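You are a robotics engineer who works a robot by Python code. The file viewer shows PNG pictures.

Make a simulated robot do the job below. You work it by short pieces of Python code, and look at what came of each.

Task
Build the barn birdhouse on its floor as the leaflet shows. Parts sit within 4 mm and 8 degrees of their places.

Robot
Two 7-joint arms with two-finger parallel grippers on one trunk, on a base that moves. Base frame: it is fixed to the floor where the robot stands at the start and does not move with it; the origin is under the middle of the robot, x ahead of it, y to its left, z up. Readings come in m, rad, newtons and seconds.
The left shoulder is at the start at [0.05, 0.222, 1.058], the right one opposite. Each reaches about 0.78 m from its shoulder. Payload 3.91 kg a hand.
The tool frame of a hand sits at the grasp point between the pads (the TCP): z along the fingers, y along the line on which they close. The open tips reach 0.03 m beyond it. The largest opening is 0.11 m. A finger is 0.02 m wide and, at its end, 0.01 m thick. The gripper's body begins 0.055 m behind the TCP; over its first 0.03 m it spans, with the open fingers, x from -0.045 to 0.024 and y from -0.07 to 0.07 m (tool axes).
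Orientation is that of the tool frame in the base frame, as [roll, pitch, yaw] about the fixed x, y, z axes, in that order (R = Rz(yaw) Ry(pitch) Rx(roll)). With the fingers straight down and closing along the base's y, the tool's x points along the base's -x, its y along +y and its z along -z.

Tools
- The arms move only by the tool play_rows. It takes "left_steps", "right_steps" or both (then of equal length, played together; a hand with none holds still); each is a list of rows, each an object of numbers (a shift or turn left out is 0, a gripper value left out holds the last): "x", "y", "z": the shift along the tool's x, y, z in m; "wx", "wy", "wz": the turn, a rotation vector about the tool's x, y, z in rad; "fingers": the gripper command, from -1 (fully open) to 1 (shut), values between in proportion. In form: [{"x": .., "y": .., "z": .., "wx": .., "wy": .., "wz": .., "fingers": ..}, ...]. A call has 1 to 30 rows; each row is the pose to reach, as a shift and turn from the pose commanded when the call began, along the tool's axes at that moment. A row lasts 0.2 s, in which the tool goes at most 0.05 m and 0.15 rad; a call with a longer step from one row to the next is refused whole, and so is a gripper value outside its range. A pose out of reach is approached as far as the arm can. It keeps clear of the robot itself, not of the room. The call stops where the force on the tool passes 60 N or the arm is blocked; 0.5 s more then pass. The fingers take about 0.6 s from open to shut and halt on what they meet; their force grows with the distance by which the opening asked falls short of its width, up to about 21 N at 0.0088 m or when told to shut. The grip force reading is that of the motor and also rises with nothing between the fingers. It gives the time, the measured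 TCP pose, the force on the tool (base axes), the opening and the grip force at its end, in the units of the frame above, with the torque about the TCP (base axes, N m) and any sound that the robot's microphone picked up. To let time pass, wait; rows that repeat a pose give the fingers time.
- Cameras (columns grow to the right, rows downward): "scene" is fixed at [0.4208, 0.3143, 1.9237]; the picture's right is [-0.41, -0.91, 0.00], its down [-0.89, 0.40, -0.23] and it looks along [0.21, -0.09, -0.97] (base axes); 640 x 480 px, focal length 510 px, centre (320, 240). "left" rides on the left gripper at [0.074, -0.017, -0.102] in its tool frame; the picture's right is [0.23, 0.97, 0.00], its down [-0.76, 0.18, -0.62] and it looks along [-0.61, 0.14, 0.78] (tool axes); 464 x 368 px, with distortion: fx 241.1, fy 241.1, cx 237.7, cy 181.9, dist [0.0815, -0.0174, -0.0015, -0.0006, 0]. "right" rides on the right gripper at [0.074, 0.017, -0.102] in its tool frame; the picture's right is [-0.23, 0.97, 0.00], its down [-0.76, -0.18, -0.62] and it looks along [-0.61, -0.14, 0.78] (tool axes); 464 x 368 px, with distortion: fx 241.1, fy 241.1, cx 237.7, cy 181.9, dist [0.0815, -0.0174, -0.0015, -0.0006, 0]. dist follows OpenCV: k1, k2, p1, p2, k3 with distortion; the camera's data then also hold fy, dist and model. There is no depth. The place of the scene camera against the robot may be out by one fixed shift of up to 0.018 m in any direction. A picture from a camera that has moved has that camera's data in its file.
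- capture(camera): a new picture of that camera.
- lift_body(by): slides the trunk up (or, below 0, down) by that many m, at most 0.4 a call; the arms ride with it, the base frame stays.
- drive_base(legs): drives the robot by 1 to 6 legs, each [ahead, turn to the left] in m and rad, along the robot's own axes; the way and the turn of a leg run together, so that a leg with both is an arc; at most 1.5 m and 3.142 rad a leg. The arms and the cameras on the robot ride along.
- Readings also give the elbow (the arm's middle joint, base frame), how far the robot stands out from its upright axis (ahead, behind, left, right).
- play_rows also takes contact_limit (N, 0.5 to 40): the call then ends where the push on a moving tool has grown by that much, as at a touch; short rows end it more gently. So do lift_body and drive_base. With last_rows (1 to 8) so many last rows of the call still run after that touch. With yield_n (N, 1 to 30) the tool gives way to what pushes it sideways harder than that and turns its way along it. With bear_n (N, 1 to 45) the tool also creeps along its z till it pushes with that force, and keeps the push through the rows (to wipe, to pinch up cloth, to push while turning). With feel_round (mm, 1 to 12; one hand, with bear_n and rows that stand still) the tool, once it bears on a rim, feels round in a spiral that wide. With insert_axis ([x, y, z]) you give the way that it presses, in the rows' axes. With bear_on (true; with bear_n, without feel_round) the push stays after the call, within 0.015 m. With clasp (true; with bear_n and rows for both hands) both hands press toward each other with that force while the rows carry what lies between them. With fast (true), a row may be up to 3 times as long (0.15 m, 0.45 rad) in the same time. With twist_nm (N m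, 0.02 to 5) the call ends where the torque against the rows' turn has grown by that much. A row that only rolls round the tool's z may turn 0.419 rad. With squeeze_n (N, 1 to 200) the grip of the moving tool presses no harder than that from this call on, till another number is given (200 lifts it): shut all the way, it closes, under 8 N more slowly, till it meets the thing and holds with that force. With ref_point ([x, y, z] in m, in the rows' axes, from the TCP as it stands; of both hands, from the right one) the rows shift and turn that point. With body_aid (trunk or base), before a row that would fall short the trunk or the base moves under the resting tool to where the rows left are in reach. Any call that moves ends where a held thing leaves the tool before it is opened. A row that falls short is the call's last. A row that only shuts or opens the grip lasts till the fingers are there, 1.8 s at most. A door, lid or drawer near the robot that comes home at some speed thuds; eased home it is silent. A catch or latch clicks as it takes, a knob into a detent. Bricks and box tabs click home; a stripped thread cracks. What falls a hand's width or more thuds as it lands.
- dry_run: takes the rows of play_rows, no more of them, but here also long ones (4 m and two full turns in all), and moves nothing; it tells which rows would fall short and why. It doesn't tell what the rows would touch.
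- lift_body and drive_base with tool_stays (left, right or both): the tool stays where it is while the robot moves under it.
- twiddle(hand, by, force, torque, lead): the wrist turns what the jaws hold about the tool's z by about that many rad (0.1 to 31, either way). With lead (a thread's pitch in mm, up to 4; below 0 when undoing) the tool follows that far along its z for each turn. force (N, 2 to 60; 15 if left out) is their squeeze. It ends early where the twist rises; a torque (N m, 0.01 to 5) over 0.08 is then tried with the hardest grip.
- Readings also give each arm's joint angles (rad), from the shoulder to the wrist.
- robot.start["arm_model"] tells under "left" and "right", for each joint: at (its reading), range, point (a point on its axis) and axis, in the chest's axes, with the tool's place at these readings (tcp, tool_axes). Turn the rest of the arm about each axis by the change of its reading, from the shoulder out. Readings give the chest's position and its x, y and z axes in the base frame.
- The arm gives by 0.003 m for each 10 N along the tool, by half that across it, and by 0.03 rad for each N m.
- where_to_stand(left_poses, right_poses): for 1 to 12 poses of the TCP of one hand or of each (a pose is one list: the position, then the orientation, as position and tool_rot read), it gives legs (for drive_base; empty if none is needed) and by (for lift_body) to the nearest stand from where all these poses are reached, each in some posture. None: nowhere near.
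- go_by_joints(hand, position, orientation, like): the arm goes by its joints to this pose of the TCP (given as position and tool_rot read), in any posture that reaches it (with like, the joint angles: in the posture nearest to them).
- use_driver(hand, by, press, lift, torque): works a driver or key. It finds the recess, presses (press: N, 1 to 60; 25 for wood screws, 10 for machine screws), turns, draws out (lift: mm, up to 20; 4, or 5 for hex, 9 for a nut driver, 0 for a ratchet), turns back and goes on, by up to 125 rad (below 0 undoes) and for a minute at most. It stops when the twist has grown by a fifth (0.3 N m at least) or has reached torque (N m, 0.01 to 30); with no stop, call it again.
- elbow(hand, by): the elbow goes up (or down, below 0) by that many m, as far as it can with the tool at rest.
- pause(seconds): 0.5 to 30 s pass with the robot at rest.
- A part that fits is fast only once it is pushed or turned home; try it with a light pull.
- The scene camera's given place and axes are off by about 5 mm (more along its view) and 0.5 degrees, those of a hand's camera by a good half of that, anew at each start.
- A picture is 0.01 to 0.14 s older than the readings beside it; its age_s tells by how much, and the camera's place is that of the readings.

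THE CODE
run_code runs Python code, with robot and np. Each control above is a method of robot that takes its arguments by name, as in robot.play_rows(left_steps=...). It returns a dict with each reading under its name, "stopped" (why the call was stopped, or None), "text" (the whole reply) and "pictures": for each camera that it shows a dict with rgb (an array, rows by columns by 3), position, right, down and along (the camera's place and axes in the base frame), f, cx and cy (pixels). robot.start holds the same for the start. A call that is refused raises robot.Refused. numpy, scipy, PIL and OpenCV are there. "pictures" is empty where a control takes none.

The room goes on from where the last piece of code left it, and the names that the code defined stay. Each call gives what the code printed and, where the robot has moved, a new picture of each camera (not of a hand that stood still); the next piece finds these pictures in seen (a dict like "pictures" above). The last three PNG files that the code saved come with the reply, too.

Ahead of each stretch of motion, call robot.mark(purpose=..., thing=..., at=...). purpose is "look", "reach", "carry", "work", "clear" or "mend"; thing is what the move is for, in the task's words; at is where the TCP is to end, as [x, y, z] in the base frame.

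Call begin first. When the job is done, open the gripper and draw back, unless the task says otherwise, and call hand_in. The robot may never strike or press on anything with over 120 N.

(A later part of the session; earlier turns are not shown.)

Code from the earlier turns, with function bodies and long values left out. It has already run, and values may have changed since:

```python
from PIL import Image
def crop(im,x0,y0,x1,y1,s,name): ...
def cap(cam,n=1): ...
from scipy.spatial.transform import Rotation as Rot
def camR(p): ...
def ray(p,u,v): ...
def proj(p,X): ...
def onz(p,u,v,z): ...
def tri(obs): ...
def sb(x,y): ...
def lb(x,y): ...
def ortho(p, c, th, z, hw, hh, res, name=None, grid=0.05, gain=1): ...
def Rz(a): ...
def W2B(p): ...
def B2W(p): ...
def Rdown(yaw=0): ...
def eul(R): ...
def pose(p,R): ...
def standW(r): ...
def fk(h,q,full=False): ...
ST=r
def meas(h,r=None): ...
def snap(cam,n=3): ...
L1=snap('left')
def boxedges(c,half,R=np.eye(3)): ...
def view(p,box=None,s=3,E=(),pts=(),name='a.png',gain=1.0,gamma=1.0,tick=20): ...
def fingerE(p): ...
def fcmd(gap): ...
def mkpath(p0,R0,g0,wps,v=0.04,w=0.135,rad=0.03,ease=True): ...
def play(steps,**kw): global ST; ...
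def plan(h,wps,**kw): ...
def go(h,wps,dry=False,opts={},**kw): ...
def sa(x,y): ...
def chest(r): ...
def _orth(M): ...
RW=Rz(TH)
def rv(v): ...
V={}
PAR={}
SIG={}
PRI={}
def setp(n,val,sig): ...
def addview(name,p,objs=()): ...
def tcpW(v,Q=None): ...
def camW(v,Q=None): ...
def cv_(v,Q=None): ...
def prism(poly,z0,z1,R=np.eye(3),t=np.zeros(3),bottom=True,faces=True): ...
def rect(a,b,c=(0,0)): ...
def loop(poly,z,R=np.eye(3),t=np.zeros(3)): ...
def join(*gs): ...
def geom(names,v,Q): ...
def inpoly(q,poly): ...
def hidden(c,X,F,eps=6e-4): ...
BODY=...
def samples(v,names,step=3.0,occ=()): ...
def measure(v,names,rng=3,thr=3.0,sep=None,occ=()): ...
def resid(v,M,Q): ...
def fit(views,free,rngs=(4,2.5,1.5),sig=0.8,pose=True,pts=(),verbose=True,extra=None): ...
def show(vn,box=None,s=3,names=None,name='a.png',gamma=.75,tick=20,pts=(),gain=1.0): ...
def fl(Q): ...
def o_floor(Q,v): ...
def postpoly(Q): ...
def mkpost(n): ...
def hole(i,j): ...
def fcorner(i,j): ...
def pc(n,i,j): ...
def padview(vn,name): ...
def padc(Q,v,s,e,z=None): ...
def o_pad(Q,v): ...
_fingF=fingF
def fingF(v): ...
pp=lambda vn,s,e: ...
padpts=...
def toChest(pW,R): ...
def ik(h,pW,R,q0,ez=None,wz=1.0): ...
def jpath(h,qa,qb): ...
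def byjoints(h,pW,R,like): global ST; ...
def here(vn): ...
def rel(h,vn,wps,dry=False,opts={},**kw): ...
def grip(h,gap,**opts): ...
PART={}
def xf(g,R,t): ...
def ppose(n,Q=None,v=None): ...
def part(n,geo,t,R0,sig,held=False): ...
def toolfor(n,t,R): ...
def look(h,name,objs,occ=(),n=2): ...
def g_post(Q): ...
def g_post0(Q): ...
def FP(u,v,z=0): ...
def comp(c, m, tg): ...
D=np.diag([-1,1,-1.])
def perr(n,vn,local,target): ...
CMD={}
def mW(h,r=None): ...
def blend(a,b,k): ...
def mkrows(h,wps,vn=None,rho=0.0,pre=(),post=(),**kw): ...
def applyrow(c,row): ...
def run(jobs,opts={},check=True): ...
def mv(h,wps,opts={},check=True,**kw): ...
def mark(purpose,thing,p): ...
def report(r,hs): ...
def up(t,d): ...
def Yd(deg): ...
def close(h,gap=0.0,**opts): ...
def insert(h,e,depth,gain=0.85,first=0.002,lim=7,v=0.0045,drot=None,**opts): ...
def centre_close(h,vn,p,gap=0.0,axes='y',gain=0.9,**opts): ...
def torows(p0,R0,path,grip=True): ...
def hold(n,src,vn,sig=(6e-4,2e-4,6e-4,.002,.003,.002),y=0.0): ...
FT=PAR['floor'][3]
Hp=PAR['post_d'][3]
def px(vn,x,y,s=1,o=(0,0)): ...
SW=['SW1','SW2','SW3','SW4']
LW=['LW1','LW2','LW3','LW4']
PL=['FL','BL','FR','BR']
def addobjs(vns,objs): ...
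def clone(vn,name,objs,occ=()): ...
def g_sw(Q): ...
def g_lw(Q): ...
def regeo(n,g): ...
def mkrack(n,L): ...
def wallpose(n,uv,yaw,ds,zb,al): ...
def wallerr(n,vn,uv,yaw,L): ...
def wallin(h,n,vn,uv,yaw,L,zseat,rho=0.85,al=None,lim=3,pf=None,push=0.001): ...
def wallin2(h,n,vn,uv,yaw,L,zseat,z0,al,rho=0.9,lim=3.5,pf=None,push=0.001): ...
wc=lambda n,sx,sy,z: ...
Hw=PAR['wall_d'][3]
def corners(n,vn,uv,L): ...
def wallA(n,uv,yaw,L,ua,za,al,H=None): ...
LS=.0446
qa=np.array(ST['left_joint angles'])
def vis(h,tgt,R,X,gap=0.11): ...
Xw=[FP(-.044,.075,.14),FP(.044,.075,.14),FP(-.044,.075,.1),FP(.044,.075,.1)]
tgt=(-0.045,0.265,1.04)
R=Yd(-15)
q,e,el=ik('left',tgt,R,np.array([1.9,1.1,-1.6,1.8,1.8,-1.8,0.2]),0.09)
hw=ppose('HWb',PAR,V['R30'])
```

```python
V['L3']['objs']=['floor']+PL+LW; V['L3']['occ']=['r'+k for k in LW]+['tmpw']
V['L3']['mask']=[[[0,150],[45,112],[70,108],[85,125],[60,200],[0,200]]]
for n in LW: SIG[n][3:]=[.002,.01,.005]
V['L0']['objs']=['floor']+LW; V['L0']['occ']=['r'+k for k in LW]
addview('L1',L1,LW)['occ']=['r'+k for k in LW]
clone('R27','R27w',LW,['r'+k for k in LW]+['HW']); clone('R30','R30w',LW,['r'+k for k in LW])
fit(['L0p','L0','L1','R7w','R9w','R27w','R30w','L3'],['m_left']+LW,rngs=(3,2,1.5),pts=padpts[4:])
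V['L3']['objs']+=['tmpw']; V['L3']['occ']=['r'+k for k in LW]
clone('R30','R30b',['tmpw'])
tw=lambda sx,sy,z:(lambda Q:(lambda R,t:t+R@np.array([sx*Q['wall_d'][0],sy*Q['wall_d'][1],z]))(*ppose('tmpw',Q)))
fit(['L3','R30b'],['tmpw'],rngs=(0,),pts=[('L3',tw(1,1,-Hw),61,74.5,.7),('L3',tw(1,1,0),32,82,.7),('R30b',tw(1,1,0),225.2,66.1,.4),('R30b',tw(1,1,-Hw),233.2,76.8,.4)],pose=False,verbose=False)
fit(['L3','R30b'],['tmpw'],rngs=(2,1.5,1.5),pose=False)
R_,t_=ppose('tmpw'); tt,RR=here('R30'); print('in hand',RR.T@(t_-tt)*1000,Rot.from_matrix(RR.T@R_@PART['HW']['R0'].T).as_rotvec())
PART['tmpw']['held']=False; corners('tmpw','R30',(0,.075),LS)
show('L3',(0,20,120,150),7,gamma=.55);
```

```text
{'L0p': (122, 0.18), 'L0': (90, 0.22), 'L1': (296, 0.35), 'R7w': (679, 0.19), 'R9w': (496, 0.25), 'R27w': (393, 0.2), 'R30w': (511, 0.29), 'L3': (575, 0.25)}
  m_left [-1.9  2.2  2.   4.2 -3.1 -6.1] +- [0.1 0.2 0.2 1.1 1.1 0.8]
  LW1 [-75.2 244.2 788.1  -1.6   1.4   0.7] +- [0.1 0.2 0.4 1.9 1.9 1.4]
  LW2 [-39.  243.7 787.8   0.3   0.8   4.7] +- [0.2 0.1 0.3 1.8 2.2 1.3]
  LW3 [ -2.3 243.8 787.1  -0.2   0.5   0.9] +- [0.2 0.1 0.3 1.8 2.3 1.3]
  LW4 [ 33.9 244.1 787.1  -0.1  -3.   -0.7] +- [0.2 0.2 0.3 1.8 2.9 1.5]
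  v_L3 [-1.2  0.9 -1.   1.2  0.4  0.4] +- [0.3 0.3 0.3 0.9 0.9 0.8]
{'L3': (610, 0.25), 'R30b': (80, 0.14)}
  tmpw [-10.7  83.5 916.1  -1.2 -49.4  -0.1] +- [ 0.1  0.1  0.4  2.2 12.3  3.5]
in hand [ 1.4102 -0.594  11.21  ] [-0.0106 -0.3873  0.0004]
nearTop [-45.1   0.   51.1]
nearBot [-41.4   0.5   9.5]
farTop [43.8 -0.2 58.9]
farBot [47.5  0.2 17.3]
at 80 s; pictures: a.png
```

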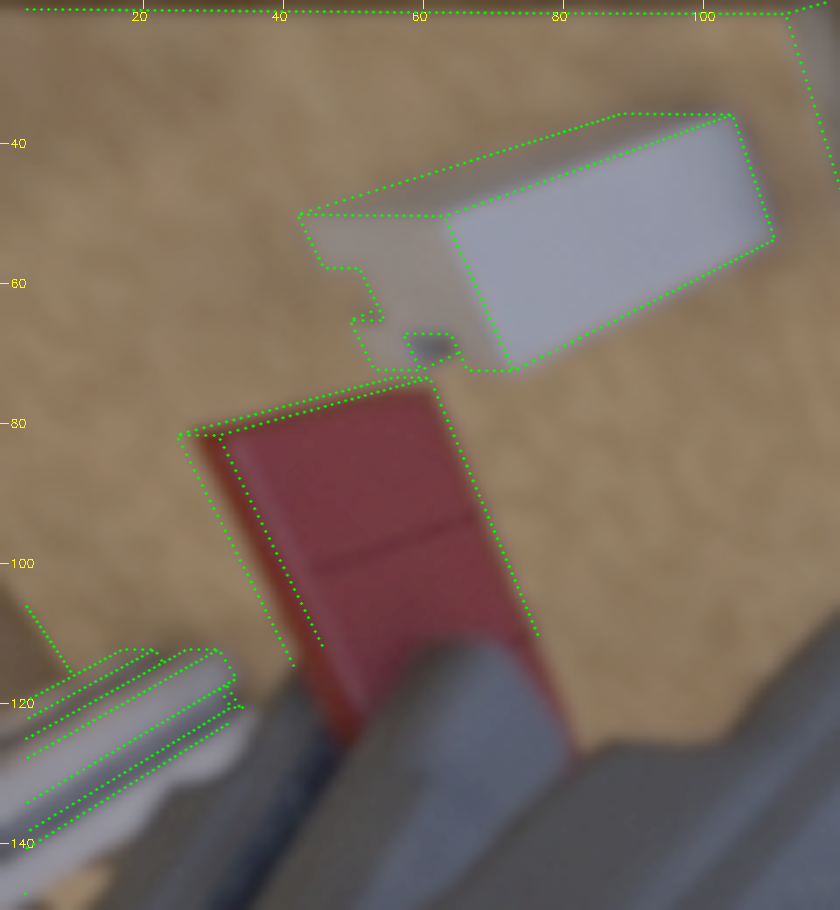

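```python
SIG['wall_d'][3]=0.002
fit(['L3','R30b'],['tmpw','wall_d'],rngs=(2,1.5),pose=False); corners('tmpw','R30',(0,.075),LS)
R_,t_=ppose('tmpw'); tt,RR=here('R30'); th_=RR.T@(t_-tt); w_=Rot.from_matrix(RR.T@R_@PART['HW']['R0'].T).as_rotvec()
part('HWb',g_sw,th_,rv([w_[0]*.5,w_[1],0])@PART['HW']['R0'],[.001,.0003,.001,.003,.02,.003],True); corners('HWb','R30',(0,.075),LS)
V['R30']['objs']=['floor']+PL
A=lambda ua,za,al:wallA('HWb',(0,.075),90,LS,ua,za,al)
mark('carry','short wall',A(0,-Hp,0)[0])
mv('right',[A(.001,.003,6),A(.001,-.004,6),A(-.002,-.0045,6)],vn='R30',rho=0.7,rad=0,v=[.003,.003,.0015],ease=False,opts=dict(contact_limit=3))
look('right','R31',['floor','HWb']+PL); fit(['R31'],['FL'],rngs=(3,1.5)); corners('HWb','R31',(0,.075),LS)
look('left','L4',['floor']+PL); hw=ppose('HWb',PAR,V['R31']); part('tmpw',g_sw,hw[1],hw[0],[.005,.0005,.01,.005,.1,.005]); V['L4']['objs']+=['tmpw']; PAR['v_L4']=PAR['v_L3'].copy(); V['L4']['P0']=V['L3']['P0'];V['L4']['R0']=V['L3']['R0']
a=show('L4',(10,20,120,130),7,gamma=.55,name=None); b=show('R31',(180,20,290,130),7,name=None); Image.fromarray(np.concatenate([a,b],1)).save('a.png')
```

```text
{'L3': (615, 0.22), 'R30b': (80, 0.18)}
  tmpw [-10.7  83.5 916.    1.4 -50.9   0. ] +- [ 0.3  0.1  0.4  2.7 12.1  3.6]
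  wall_d [ 2.5 44.6 69.6 40.9] +- [0.  0.3 0.1 0.3]
nearTop [-45.1   0.   50.9]
nearBot [-41.4   0.6  10.1]
farTop [43.8 -0.3 58.9]
farBot [47.4  0.3 18.1]
nearTop [-45.1  -0.   50.9]
nearBot [-41.4   0.3  10.1]
farTop [43.8 -0.2 58.9]
farBot [47.4  0.1 18.1]
right t 81.7 W [-13.   83.9 913. ] yaw -0.1 F [-0.  -0.4  0.4] gap 0.0053 21.2 q [ 1.61 -0.16 -1.5   0.99 -1.31  1.77 -1.95]
   err [ 0.1 -0.1  0.3] [-0.2 -0.5 -3.2] rows 7
{'R31': (697, 0.13)}
  FL [-61.4  83.2 861.7   1.2  -8.6  -2. ] +- [0.1 0.2 0.9 4.1 3.4 8.2]
  v_R31 [ 0.7  0.4  0.2 -0.1  0.2 -0.8] +- [0.1 0.1 0.1 0.8 0.7 0.7]
nearTop [-50.7  -0.1  36.7]
nearBot [-46.5  -0.2  -4. ]
farTop [38.1 -0.2 45.8]
farBot [42.2 -0.2  5.1]
at 82 s; pictures: scene, right, a.png
```

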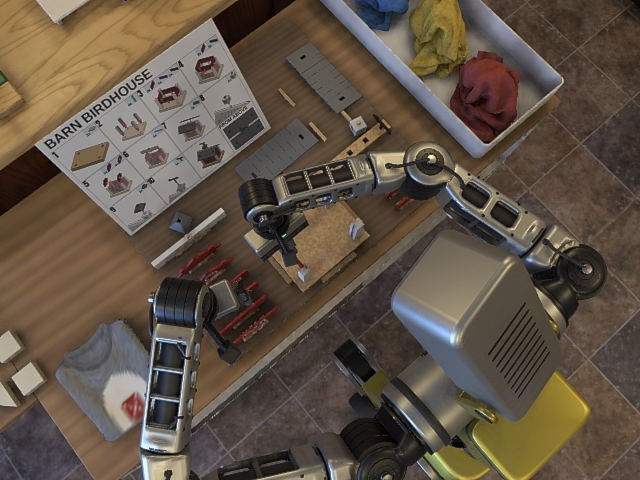

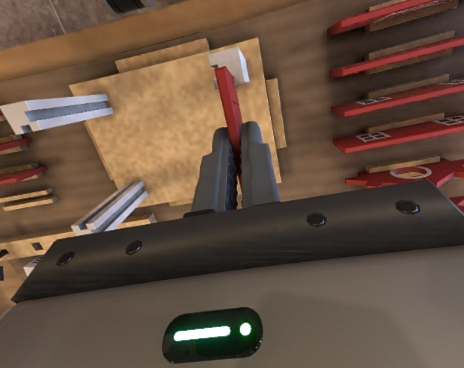

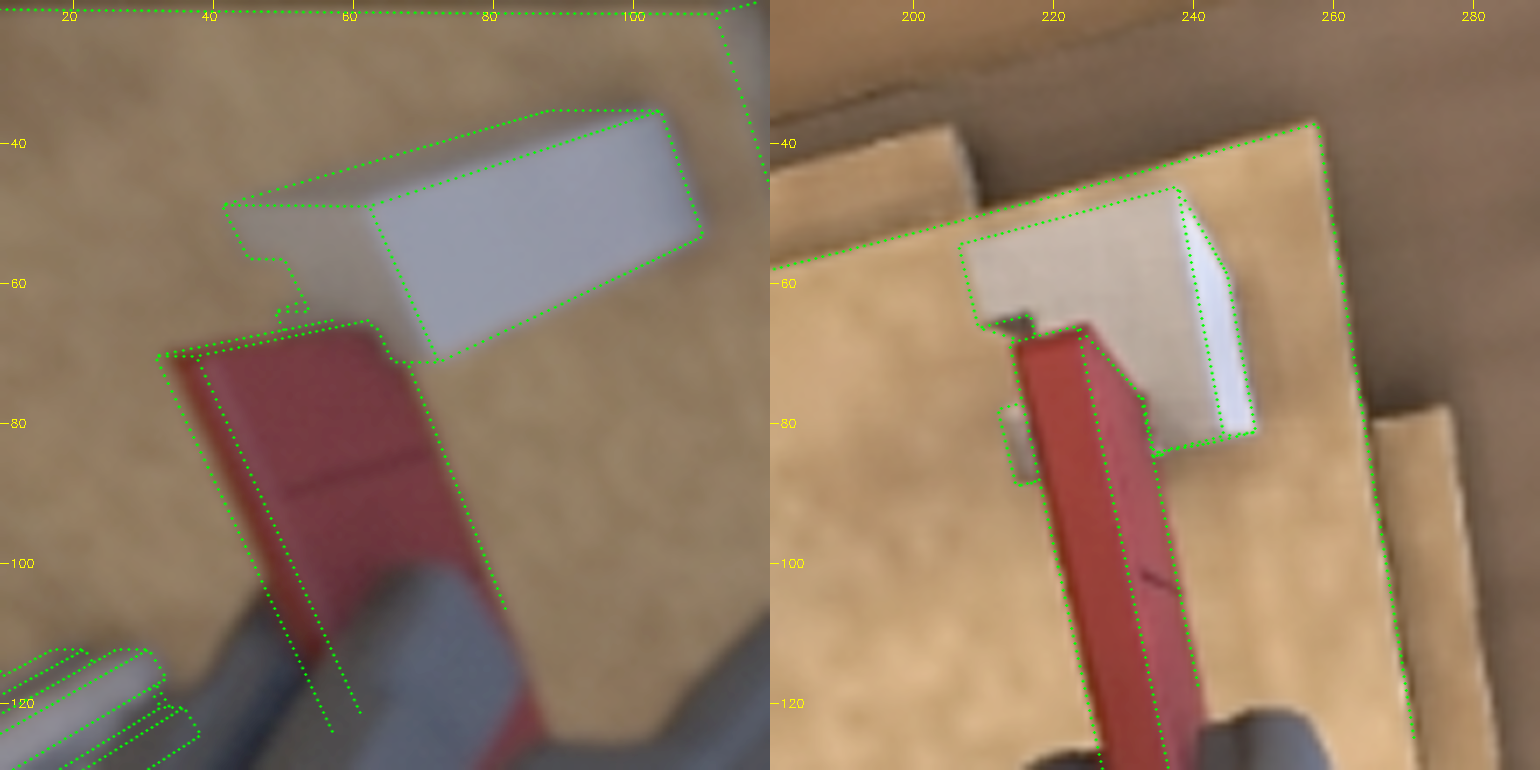

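```python
mv('right',[A(-.002,-.007,2.5),A(-.002,-.011,1),A(-.0005,-.02,0),A(-.0005,-Hp+.011,0)],vn='R31',rho=0.7,rad=0,v=[.003,.003,.004,.012],w=.03,ease=False,opts=dict(contact_limit=3))
look('right','R32',['floor','HWb']+PL); fit(['R32'],['FL'],rngs=(3,1.5)); corners('HWb','R32',(0,.075),LS)
look('left','L5',['floor']+PL); hw=ppose('HWb',PAR,V['R32']); part('tmpw',g_sw,hw[1],hw[0],[.005,.0005,.01,.005,.1,.005]); V['L5']['objs']+=['tmpw']; PAR['v_L5']=PAR['v_L3'].copy(); V['L5']['P0']=V['L3']['P0'];V['L5']['R0']=V['L3']['R0']
a=show('L5',(20,20,160,140),5,gamma=.55,name=None); b=show('R32',(160,40,300,160),5,name=None); Image.fromarray(np.concatenate([a,b],1)).save('a.png')
```

```text
right t 86.0 W [ -4.2  83.7 825.7] yaw -0.2 F [-0.5  0.1 -0.2] gap 0.0053 21.0 q [ 1.44 -0.23 -1.57  0.79 -1.35  1.71 -2.11]
   err [ 1.6 -0.5 -2.4] [ 2.4 -2.2 -6.8] rows 12
{'R32': (602, 0.16)}
  FL [-60.4  83.4 861.2   0.7   0.9   3.8] +- [0.1 0.1 0.3 1.4 2.  2.6]
  v_R32 [-0.5 -0.   0.7 -0.3  0.6  0.6] +- [0.1 0.1 0.2 0.9 0.8 0.7]
nearTop [-44.   -0.1 -44.8]
nearBot [-43.9   0.  -85.7]
farTop [ 45.2  -0.2 -44.6]
farBot [ 45.3  -0.1 -85.5]
at 86 s; pictures: scene, right, a.png
```

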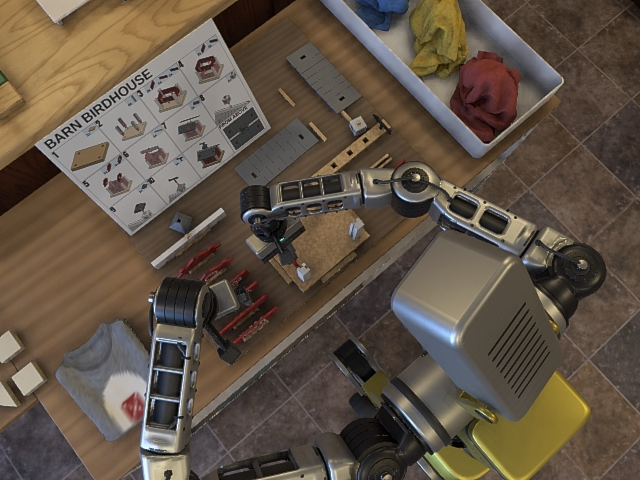

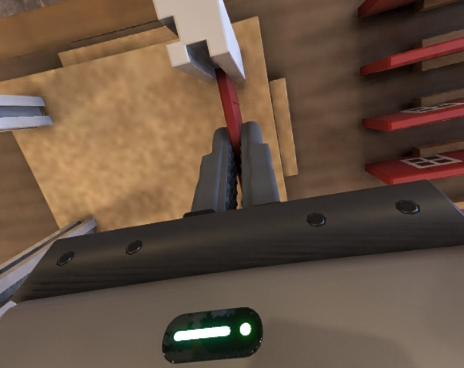

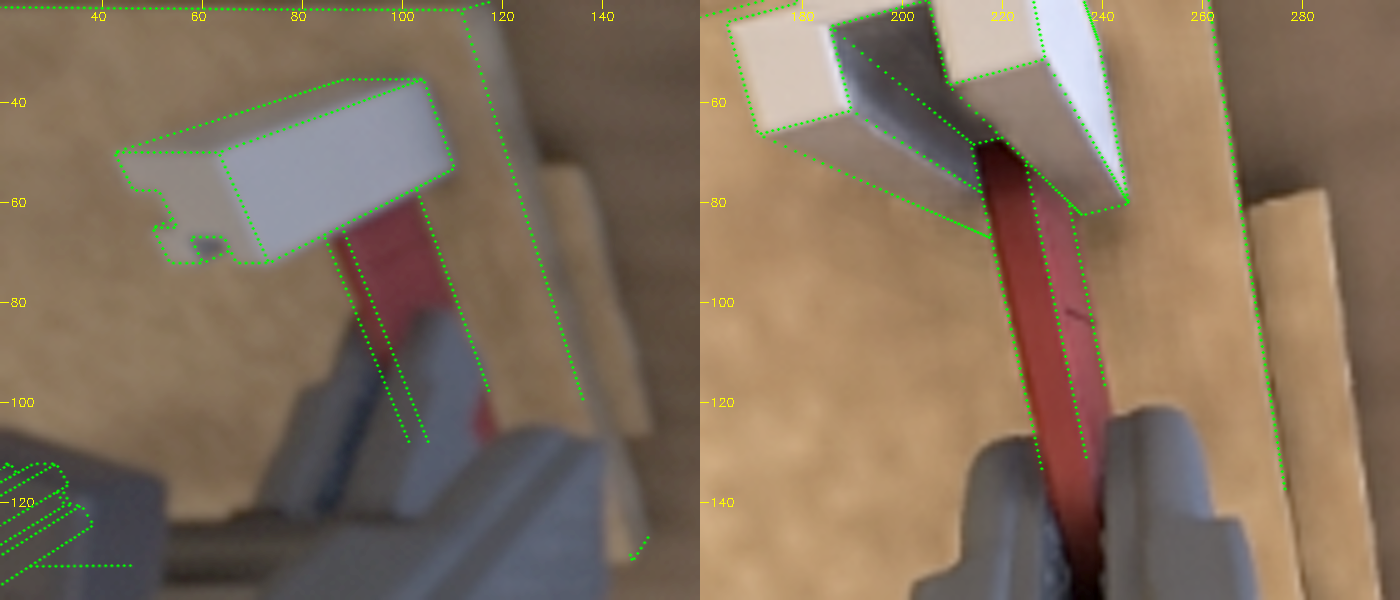

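```python
setp('wall_d',[.0025,.0443,.0693,.0403],[.0001,.0003,.0003,.0005]); LS=.0443; LL=.0693; Hw=.0403
part('WL1',g_sw,FP(0,.075,Hw),Rz(FT+np.pi/2),[.001,.001,.003,.03,.02,.01])
c=CMD['right']; p=PAR['SW3'][:3]+[0,0.002,0.005]
mark('reach','short wall',p)
mv('right',[(up(c[0],0.04),RW@c[1]),(np.array([c[0][0],c[0][1],0.915]),Yd(0)),(np.array([p[0],p[1]+0.05,0.915]),Yd(-70)),(up(p,0.05),Yd(-90)),(p,Yd(-90))],pre=[(None,None,0.024)],rad=0.018,v=[0.03,0.035,0.045,0.04,0.025])
look('right','R33',SW[:3],occ=['r'+k for k in SW]); fit(['R33'],[],rngs=(4,2,1.5)); print((here('R33')[0]-p)*1000)
def relook(h,name,like,objs,occ=()):
    v=look(h,name,objs,occ,n=3); v['P0']=V[like]['P0']; v['R0']=V[like]['R0']; PAR['v_'+name]=PAR['v_'+like].copy(); return v
relook('left','L6','L3',['floor','WL1']+PL); fit(['L6'],['WL1'],rngs=(3,1.5)); print(FP(0,.075,Hw))
show('L6',(0,10,160,150),5,gamma=.55);
```

```text
right t 90.8 W [  -3.6 -224.   794.3] yaw -90.3 F [-1.  -1.1  0.9] gap 0.0242 0.0 q [ 1.45  0.86 -1.67  1.83 -1.7   1.41 -0.59]
   err [-0.5  0.3  0.8] [ 0.   1.6 -5.9] rows 20
{'R33': (424, 0.35)}
  v_R33 [-0.6  0.3 -1.3  0.5  0.2 -0.5] +- [0.1 0.1 0.1 0.9 0.9 0.7]
[-1.2599 -0.3036 -0.6964]
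{'L6': (281, 0.43)}
  WL1 [-10.   83.6 806.8  -7.3  -1.   -0.8] +- [ 1.   0.9  1.5  7.4 15.7  8.1]
  v_L6 [-0.6  0.3 -2.7  1.2 -0.3 -1.3] +- [0.2 0.3 0.4 0.8 0.9 0.7]
[-0.01    0.0836  0.8066]
at 91 s; pictures: scene, right, a.png
```

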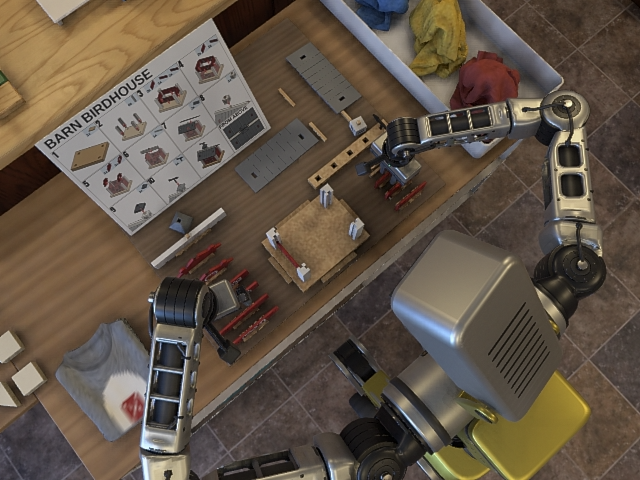

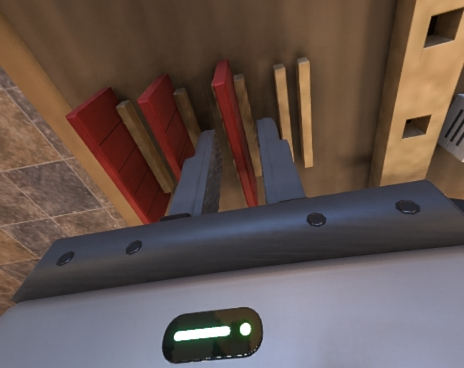

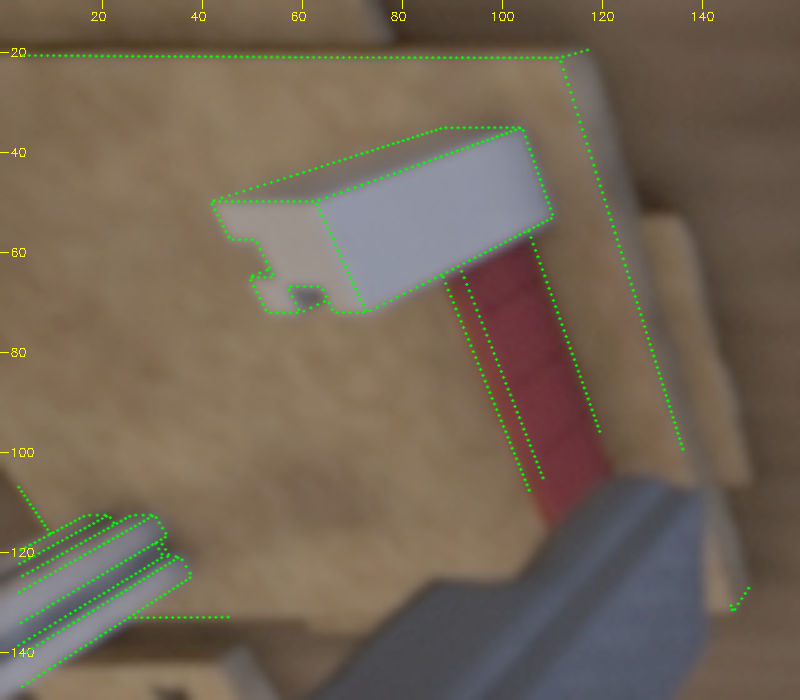

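```python
RK=['r'+k for k in SW+LW]
centre_close('right','R33',p)
look('right','R34',SW[:2],occ=RK+['SW3']); fit(['R34'],[],rngs=(3,1.5),verbose=False)
hold('HW2','SW3','R34'); V['R34']['objs']+=['HW2']; V['R34']['occ']=RK
fit(['R34'],['HW2'],rngs=(2.5,1.5))
A=lambda ua,za,al:wallA('HW2',(0,-.075),90,LS,ua,za,al)
t,R=A(.002,.005,6); c=CMD['right'][0]
mark('carry','short wall',A(0,-Hp,0)[0])
mv('right',[(up(c,0.05),Yd(-90)),(np.array([c[0],c[1]+0.03,t[2]+0.02]),Yd(-55)),(up(t,0.02),R),(t,R)],rad=0.03,v=[0.03,0.04,0.04,0.01])
look('right','R35',['floor','HW2','WL1']+PL); fit(['R35'],['FR','BR'],rngs=(4,2,1.5)); corners('HW2','R35',(0,-.075),LS)
show('R35',(160,0,300,140),5);
```

```text
right t 91.5 W [  -3.6 -225.   795.7] yaw -90.1 F [-0.4 -0.3 -0.3] gap 0.0056 20.8 q [ 1.45  0.86 -1.67  1.82 -1.69  1.41 -0.6 ]
   err [-1.7 -0.8  2.2] [ 1.   1.6 -2.9] rows 2
{'R34': (364, 0.33)}
  HW2 [-1.3 -0.   4.9 -0.6 -0.5  0.2] +- [0.2 0.1 0.5 1.8 2.5 1.8]
  v_R34 [ 0.1  0.6 -1.2  0.4  0.3  0.3] +- [0.1 0.1 0.2 0.9 0.9 0.8]
right t 95.6 W [-15.9 -66.9 914. ] yaw -0.1 F [ 1.   0.  -0.4] gap 0.005 21.1 q [ 1.67  0.44 -1.54  1.82 -1.57  1.6  -1.76]
   err [-1.8 -0.6 -1.5] [-5.  -2.5 -3.3] rows 17
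{'R35': (600, 0.21)}
  FR [-59.4 -66.5 860.2  -2.2   3.8 -12.9] +- [0.3 0.2 0.6 6.3 6.7 7.4]
  BR [ 39.8 -66.1 860.9   0.6   2.9   1.9] +- [ 0.7  0.7  0.9  7.5  8.  36.8]
  v_R35 [-0.2  0.7 -0.5  0.8 -0.1  0. ] +- [0.2 0.2 0.2 0.8 0.9 0.8]
nearTop [-48.1   0.1  42.9]
nearBot [-43.8  -0.1   2.8]
farTop [40.  -0.1 52.4]
farBot [44.3 -0.2 12.3]
at 96 s; pictures: scene, right, a.png
```

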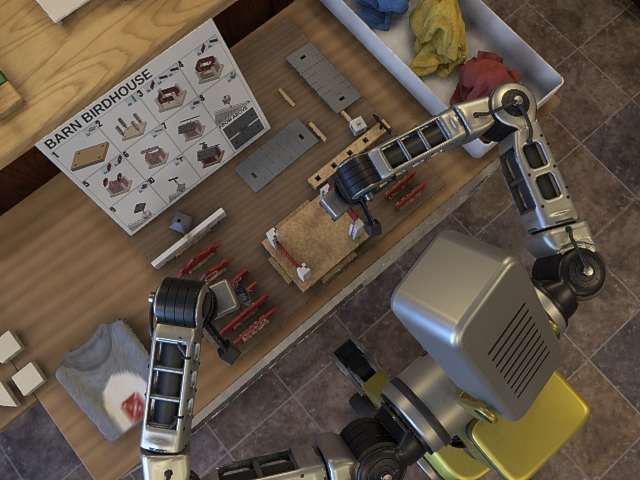

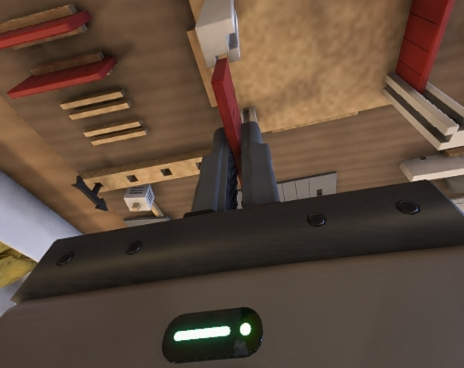

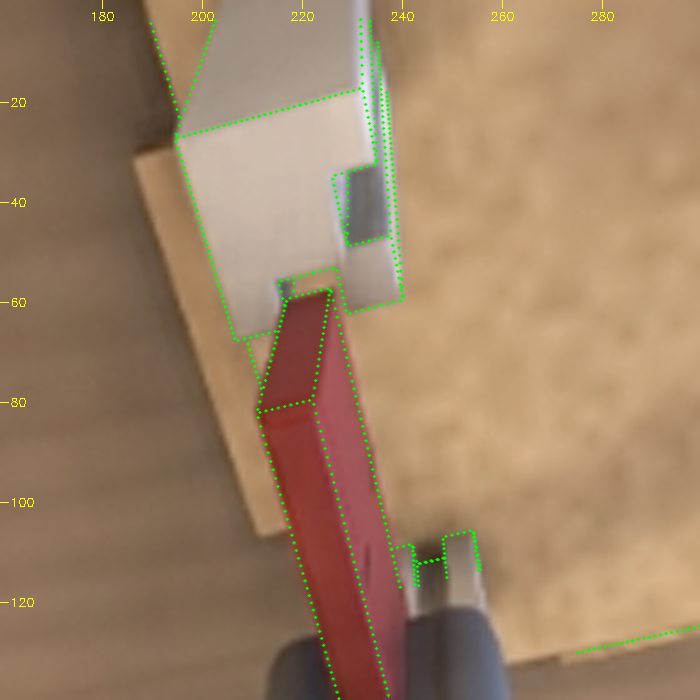

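```python
mv('right',[A(.0015,.001,6),A(.0015,-.004,6),A(-.002,-.0045,6)],vn='R35',rho=0.6,rad=0,v=[.003,.003,.0015],ease=False,opts=dict(contact_limit=3))
look('right','R36',['floor','HW2','WL1']+PL); fit(['R36'],['FR'],rngs=(3,1.5)); corners('HW2','R36',(0,-.075),LS)
```

```text
right t 96.9 W [-17.3 -65.3 906.7] yaw -0.1 F [-0.1  0.  -0.1] gap 0.005 21.4 q [ 1.66  0.44 -1.55  1.83 -1.58  1.59 -1.75]
   err [-0.2  1.1 -0.6] [-7.3 -3.9 -6.3] rows 5
{'R36': (602, 0.2)}
  FR [-60.3 -66.5 860.2   0.8  -4.5  -1.6] +- [0.2 0.2 0.6 6.4 6.6 6.6]
  v_R36 [-0.2 -0.2 -0.9 -0.2 -0.2  1. ] +- [0.2 0.2 0.2 0.8 0.9 0.8]
nearTop [-49.6   0.6  35.2]
nearBot [-45.3   0.4  -4.8]
farTop [38.5  0.5 44.7]
farBot [42.8  0.3  4.6]
at 97 s; pictures: scene, right
```

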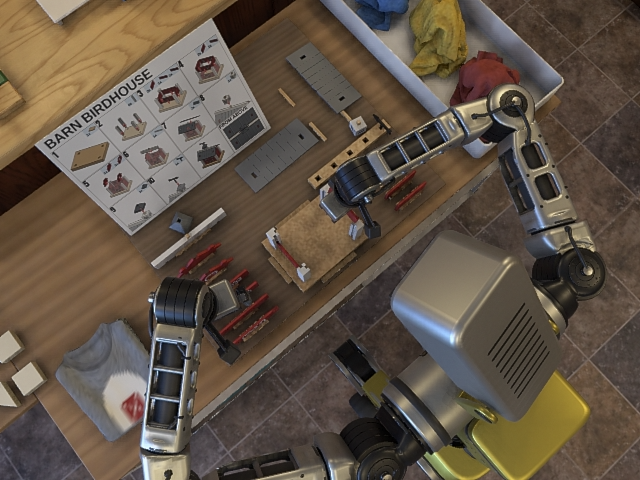

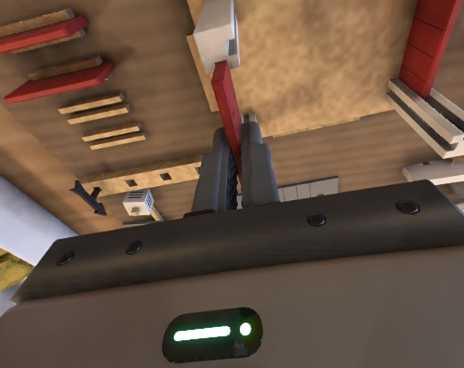

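```python
def slide(h,A,vn,zseat,rho=0.7,lim=3.5,al=2.5):
    w=[A(-.002,-.007,al),A(-.002,-.011,al*.4),A(-.0003,-.02,0),A(-.0003,-Hp+zseat+.007,0),A(-.0003,-Hp+zseat-.004,0)]
    return mv(h,w,vn=vn,rho=rho,rad=0,v=[.003,.003,.004,.012,.003],w=.03,ease=False,opts=dict(contact_limit=lim))
slide('right',A,'R36',0)
look('right','R37',['floor','HW2','WL1']+PL); fit(['R37'],[],rngs=(3,1.5)); corners('HW2','R37',(0,-.075),LS)
show('R37',(130,0,330,200),4);
```

```text
right t 102.0 W [-11.9 -65.1 813.8] yaw 0.2 F [-0.5 -1.   0.5] gap 0.0052 21.5 q [ 1.48  0.41 -1.64  1.72 -1.66  1.48 -1.84]
  !! ["stopped in row 16 (right hand): the force on the tool changed by as much as was asked; the commanded pose now lies on the row's line, as far along as the tool got"]
   err [-0.3  1.2  0. ] [-4.  -2.9 -2. ] rows 16
{'R37': (397, 0.26)}
  v_R37 [ 0.2 -0.6 -0.6  2.  -1.1  0.8] +- [0.  0.  0.1 0.5 0.7 0.4]
nearTop [-45.7   0.5 -52.8]
nearBot [-45.6   0.6 -93.1]
farTop [ 42.9   0.8 -52.8]
farBot [ 43.    0.9 -93.1]
at 102 s; pictures: scene, right, a.png
```

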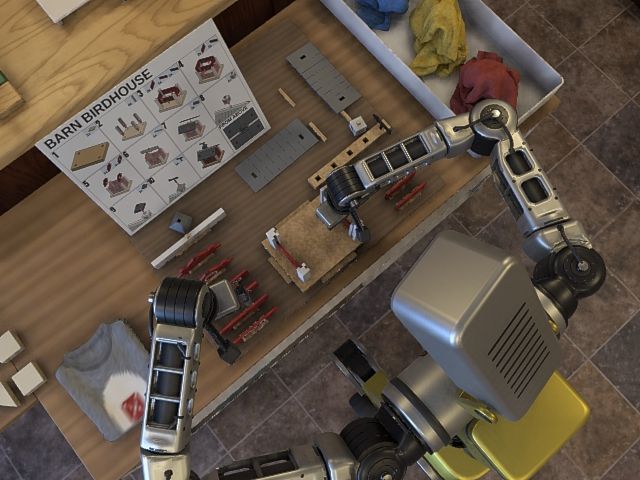

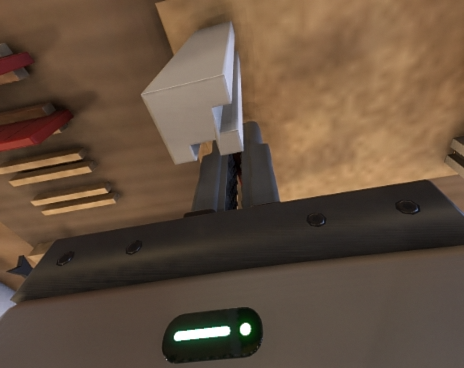

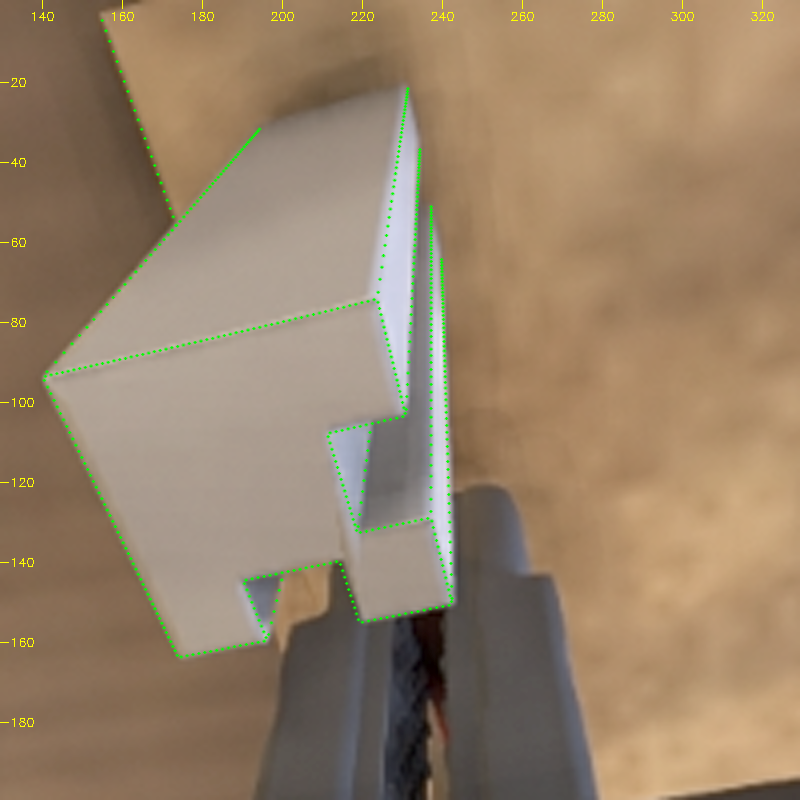

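```python
setp('wall_d',[.0025,.0443,.0693,.042],[.0001,.0003,.0003,.0003]); Hw=.042; ZM=0.7464
for n in SW+LW: PAR[n][2]=ZM+Hw+0.0002; PRI[n][:3]=PAR[n][:3]; SIG[n][2]=0.0003
part('WL1',g_sw,FP(0,.075,Hw),Rz(FT+np.pi/2),[.001,.001,.001,.03,.01,.01])
part('WR1',g_sw,FP(0,-.075,Hw),Rz(FT+np.pi/2),[.001,.001,.001,.03,.01,.01])
for dx in (0,0.005,0.01): print(dx,vis('left',[0,0,0],D,[[-(.0693-dx),0,-.047],[-(.0693-dx),0,-.005],[-(.085-dx),0,-.052]],0.005))
c=CMD['right'][0]; pR=PAR['SW2'][:3]+[0,0.002,0.005]; pL=PAR['LW1'][:3]+[0,0.008,0.005]
mark('reach','door wall',pL)
jr=mkrows('right',[(np.array([c[0],c[1],0.905]),Yd(0)),(np.array([pR[0],pR[1]+0.04,0.905]),Yd(-65)),(up(pR,0.05),Yd(-90)),(pR,Yd(-90))],pre=[(None,None,0.024)],rad=0.018,v=[0.035,0.045,0.04,0.025])
jl=mkrows('left',[(up(pL,0.07),Yd(-90),0.024),(pL,Yd(-90))],rad=0.02,v=[0.03,0.02],w=0.11)
run({'right':jr,'left':jl})
look('right','R38',SW[:2],occ=RK); fit(['R38'],[],rngs=(4,2,1.5)); print((here('R38')[0]-pR)*1000)
look('left','L7',LW,occ=RK,n=3); fit(['L7'],[],rngs=(4,2,1.5)); print((here('L7')[0]-pL)*1000)
show('L7',(0,0,464,240),3,gamma=.6);
```

```text
0 [(227, -4, 'X'), (222, 0, ''), (224, -53, 'X')]
0.005 [(228, 8, ''), (223, 18, ''), (225, -36, 'X')]
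0.01 [(229, 21, ''), (225, 35, ''), (226, -21, 'X')]
right t 106.2 W [ -38.7 -224.3  794.3] yaw -90.0 F [ 0.8 -0.1  0.5] gap 0.0244 0.0 q [ 1.42  0.93 -1.66  1.98 -1.74  1.41 -0.51]
left t 106.2 W [-74.9 252.8 793.9] yaw -89.9 F [0.2 0.3 0.1] gap 0.0241 0.1 q [ 1.56  1.15 -1.85  2.12  1.41 -1.33 -0.58]
   err [0.1 0.1 0.7] [-2.   1.6 -0.9] rows 19
   err [0.3 0.5 0.3] [1.  1.6 0.1] rows 19
{'R38': (289, 0.2)}
  v_R38 [-0.7  0.4 -1.2  0.3  0.1 -0.7] +- [0.1 0.1 0.2 1.  0.9 0.8]
[-0.1721  0.1994 -0.9362]
{'L7': (511, 0.37)}
  v_L7 [-0.8  0.7  1.2 -0.2 -1.5  0.7] +- [0.1 0.1 0.1 0.9 0.8 0.7]
[-0.5509  0.6176  1.7581]
at 106 s; pictures: scene, right, left, a.png
```

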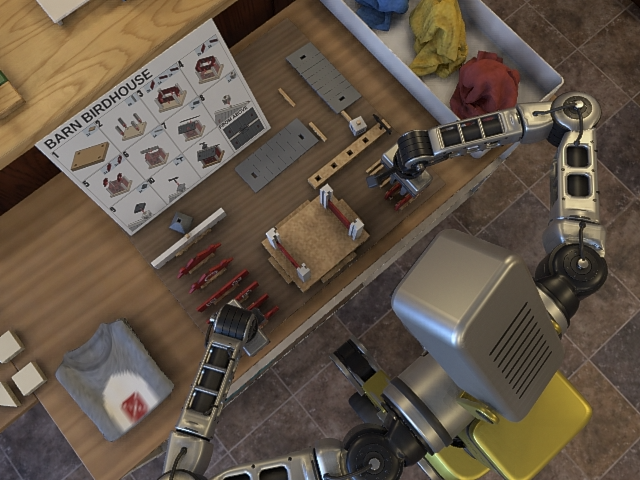

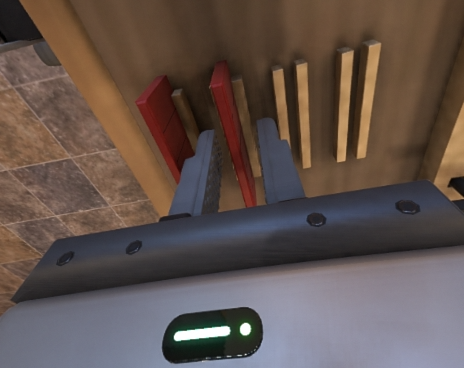

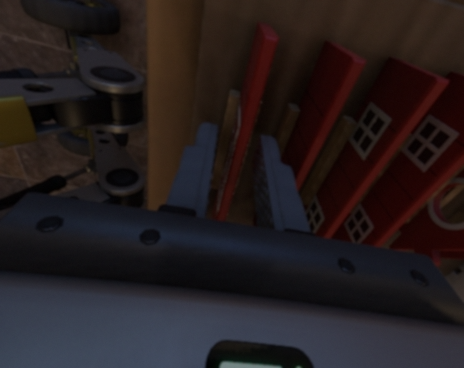

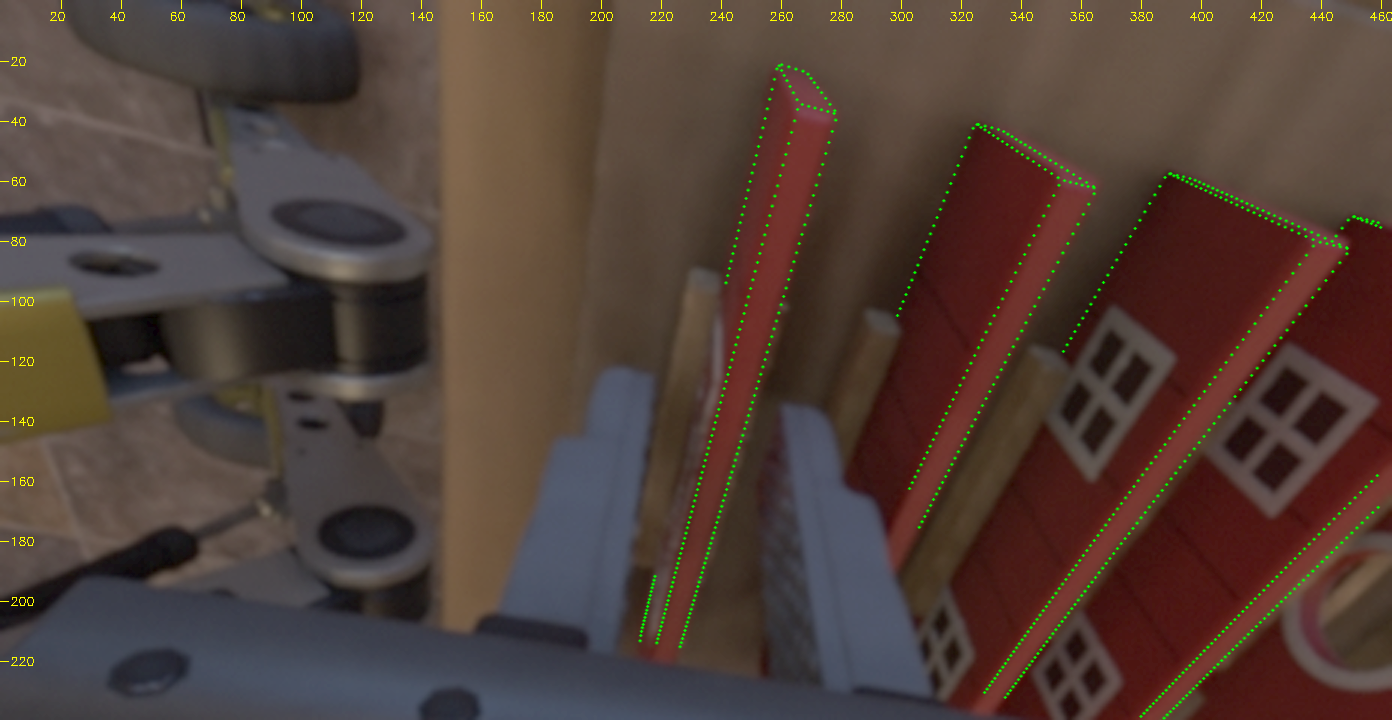

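```python
centre_close('left','L7',pL)
look('left','L8',LW[1:],occ=RK+['LW1'],n=3); fit(['L8'],[],rngs=(3,1.5),verbose=False)
hold('HL1','LW1','L8'); V['L8']['objs']+=['HL1']; V['L8']['occ']=RK
fit(['L8'],['HL1'],rngs=(2.5,1.5))
print('z from contact',(mW('left')[0][2]-ZM-Hw)*1000)
A=lambda ua,za,al:wallA('HL1',(-.05,0),0,LL,ua,za,al*4/6)
t,R=A(.002,.006,6); c=CMD['left'][0]
mark('carry','door wall',A(0,-Hp,0)[0])
mv('left',[(np.array([c[0],c[1],t[2]+0.022]),Yd(-90)),(up(t,0.022),R),(t,R)],rad=[0.045,0.02],v=[0.035,0.045,0.01])
BUILT=['floor','WL1','WR1']+PL
look('left','L9',BUILT+['HL1'],n=3); fit(['L9'],[],rngs=(4,2,1.5)); corners('HL1','L9',(-.05,0),LL)
show('L9',(100,0,464,240),3.5,gamma=.6);
```

```text
left t 106.8 W [-74.9 252.8 793.8] yaw -89.9 F [ 0.6  0.3 -0.4] gap 0.0054 20.7 q [ 1.56  1.15 -1.85  2.12  1.41 -1.33 -0.58]
   err [0.3 0.5 0.2] [1.  1.6 0.1] rows 1
{'L8': (470, 0.34)}
  HL1 [-8.9  0.   6.2  1.5 -0.2 -1.1] +- [0.1 0.1 0.6 1.8 2.4 1.7]
  v_L8 [-0.9  0.5  1.2  0.1 -1.2  0.4] +- [0.1 0.1 0.2 0.9 0.9 0.8]
z from contact 5.399999999999884
left t 109.7 W [-58.4  15.1 919.5] yaw -90.1 F [-0.3 -0.9 -0.4] gap 0.0054 21.1 q [ 1.77  0.42 -1.64  1.9   1.76 -1.46 -0.1 ]
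   err [ 1.6 -3.9  0.1] [ 3.8  1.  -2. ] rows 13
{'L9': (548, 0.49)}
  v_L9 [-0.2  0.6 -0.8 -0.8 -1.5 -0.1] +- [0.1 0.1 0.1 0.6 0.8 0.4]
nearTop [ 0.9 67.1 46.9]
nearBot [ 1.  64.3  5. ]
farTop [  0.9 -71.2  56.2]
farBot [  1.  -74.   14.3]
at 110 s; pictures: scene, left, a.png
```

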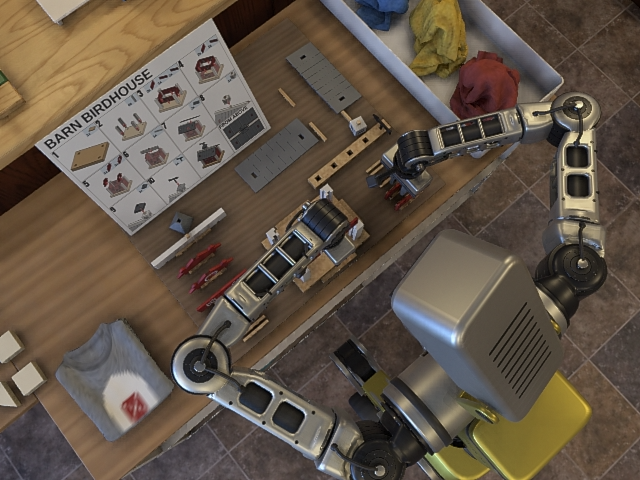

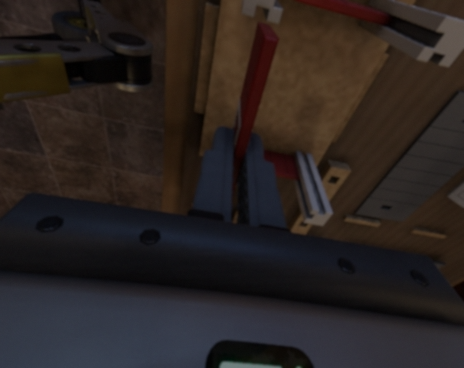

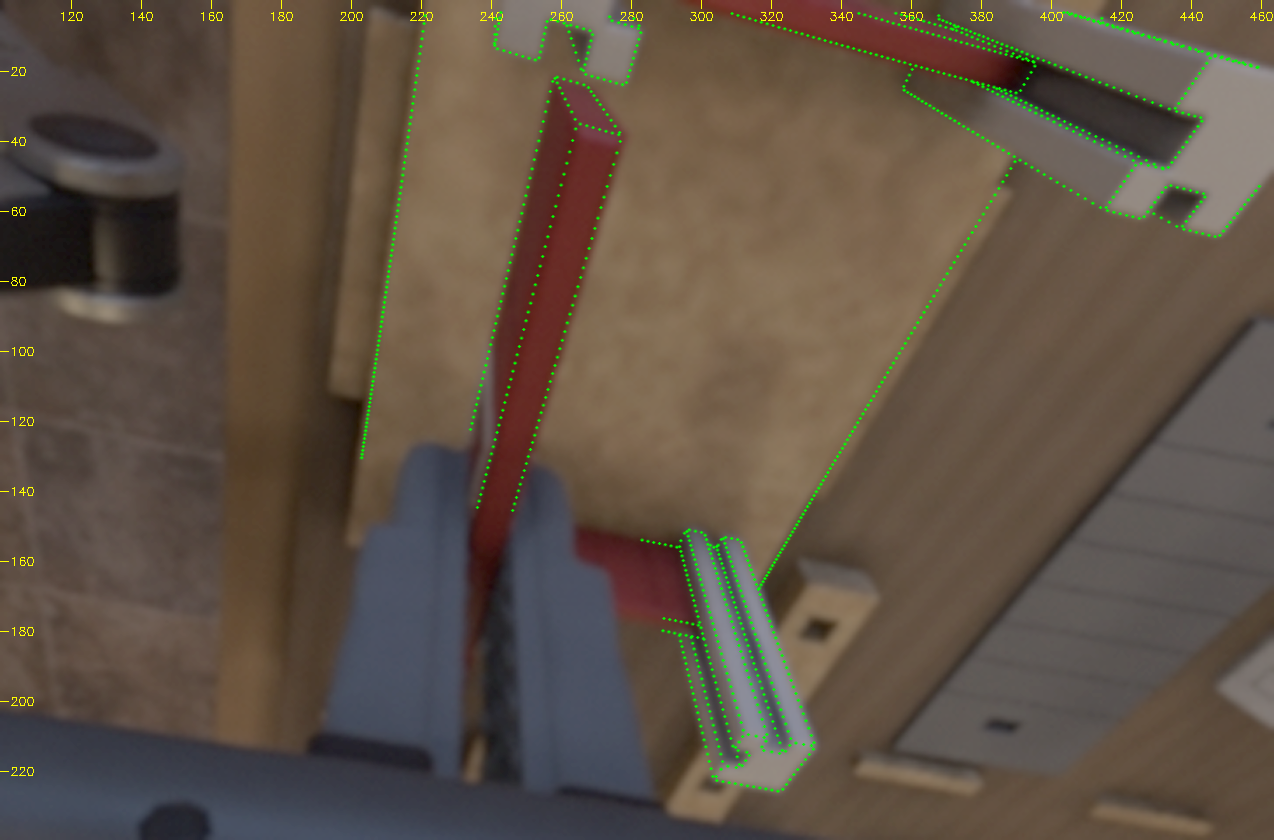

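```python
for n in PL:
    uv={'FL':(-.05,.075),'BL':(.05,.075),'FR':(-.05,-.075),'BR':(.05,-.075)}[n]
    PRI[n][:3]=FP(*uv,Hp); PRI[n][3:]=0; SIG[n][:]=[.0007,.0007,.0004,.006,.006,.02]
V['L3']['objs']=['floor']+PL+LW; V['L3']['occ']=RK
V['L3']['mask']=[[[0,150],[25,80],[62,70],[85,125],[60,200],[0,200]]]
V['L6']['objs']=['floor','WL1']+PL+LW; V['L6']['occ']=RK
fit(['L0p','L0','L1','R7w','R9w','R27w','R30w','L3','L6','L7','L8','R35','L9'],['m_left','HL1','WL1','WR1']+LW+PL,rngs=(2.5,1.5),pts=padpts[4:])
corners('HL1','L9',(-.05,0),LL)
show('L9',(190,0,464,240),4,gamma=.6);
```

```text
{'L0p': (122, 0.25), 'L0': (86, 0.19), 'L1': (309, 0.34), 'R7w': (677, 0.2), 'R9w': (493, 0.27), 'R27w': (396, 0.22), 'R30w': (512, 0.3), 'L3': (574, 0.23), 'L6': (666, 0.28), 'L7': (513, 0.29), 'L8': (468, 0.27), 'R35': (598, 0.2), 'L9': (541, 0.23)}
  m_left [-2.   1.7  2.3  3.6  0.2 -4.7] +- [0.1 0.1 0.2 0.8 0.7 0.6]
  HL1 [-8.8  0.1  5.9  1.9  0.7  0.9] +- [0.1 0.1 0.5 1.5 2.2 1.5]
  WL1 [ -9.9  83.2 807.9   5.6   0.9   2.1] +- [0.3 0.2 0.3 3.3 6.1 3.2]
  WR1 [ -9.8 -65.7 807.7   1.9   1.9   2.4] +- [ 1.   0.7  0.8 29.7  9.8  9.6]
  LW1 [-75.2 243.8 788.8  -1.5   1.4   0.4] +- [0.1 0.1 0.2 1.7 1.7 1. ]
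  LW2 [-39.1 243.2 788.6   0.2  -0.    2.9] +- [0.1 0.1 0.2 1.7 1.6 1. ]
  LW3 [ -2.7 243.3 788.1   0.3  -1.3   0.7] +- [0.1 0.1 0.2 1.6 1.7 1.1]
  LW4 [ 33.3 243.5 788.3   0.5  -4.6  -0.9] +- [0.2 0.1 0.2 1.6 2.4 1.4]
  FL [-60.1  83.2 861.9   3.9  -2.3  20.1] +- [0.1 0.2 0.3 2.1 2.1 5.1]
  BL [ 40.5  83.7 861.3   1.8  -2.6   6.5] +- [0.2 0.2 0.3 1.6 2.  4.1]
  FR [-58.6 -66.4 861.1  -2.    2.6  -9.6] +- [0.2 0.2 0.4 4.5 4.6 6.7]
  BR [ 40.8 -66.2 861.2   0.6  -2.   18.5] +- [ 0.2  0.3  0.3  3.3  3.1 10.5]
  v_L9 [0.4 0.4 0.2 0.4 0.1 0.5] +- [0.2 0.2 0.3 0.9 0.9 0.8]
nearTop [ 1.6 67.  48.4]
nearBot [ 1.6 64.3  6.5]
farTop [  1.4 -71.3  57.4]
farBot [  1.4 -74.   15.5]
at 110 s; pictures: a.png
```

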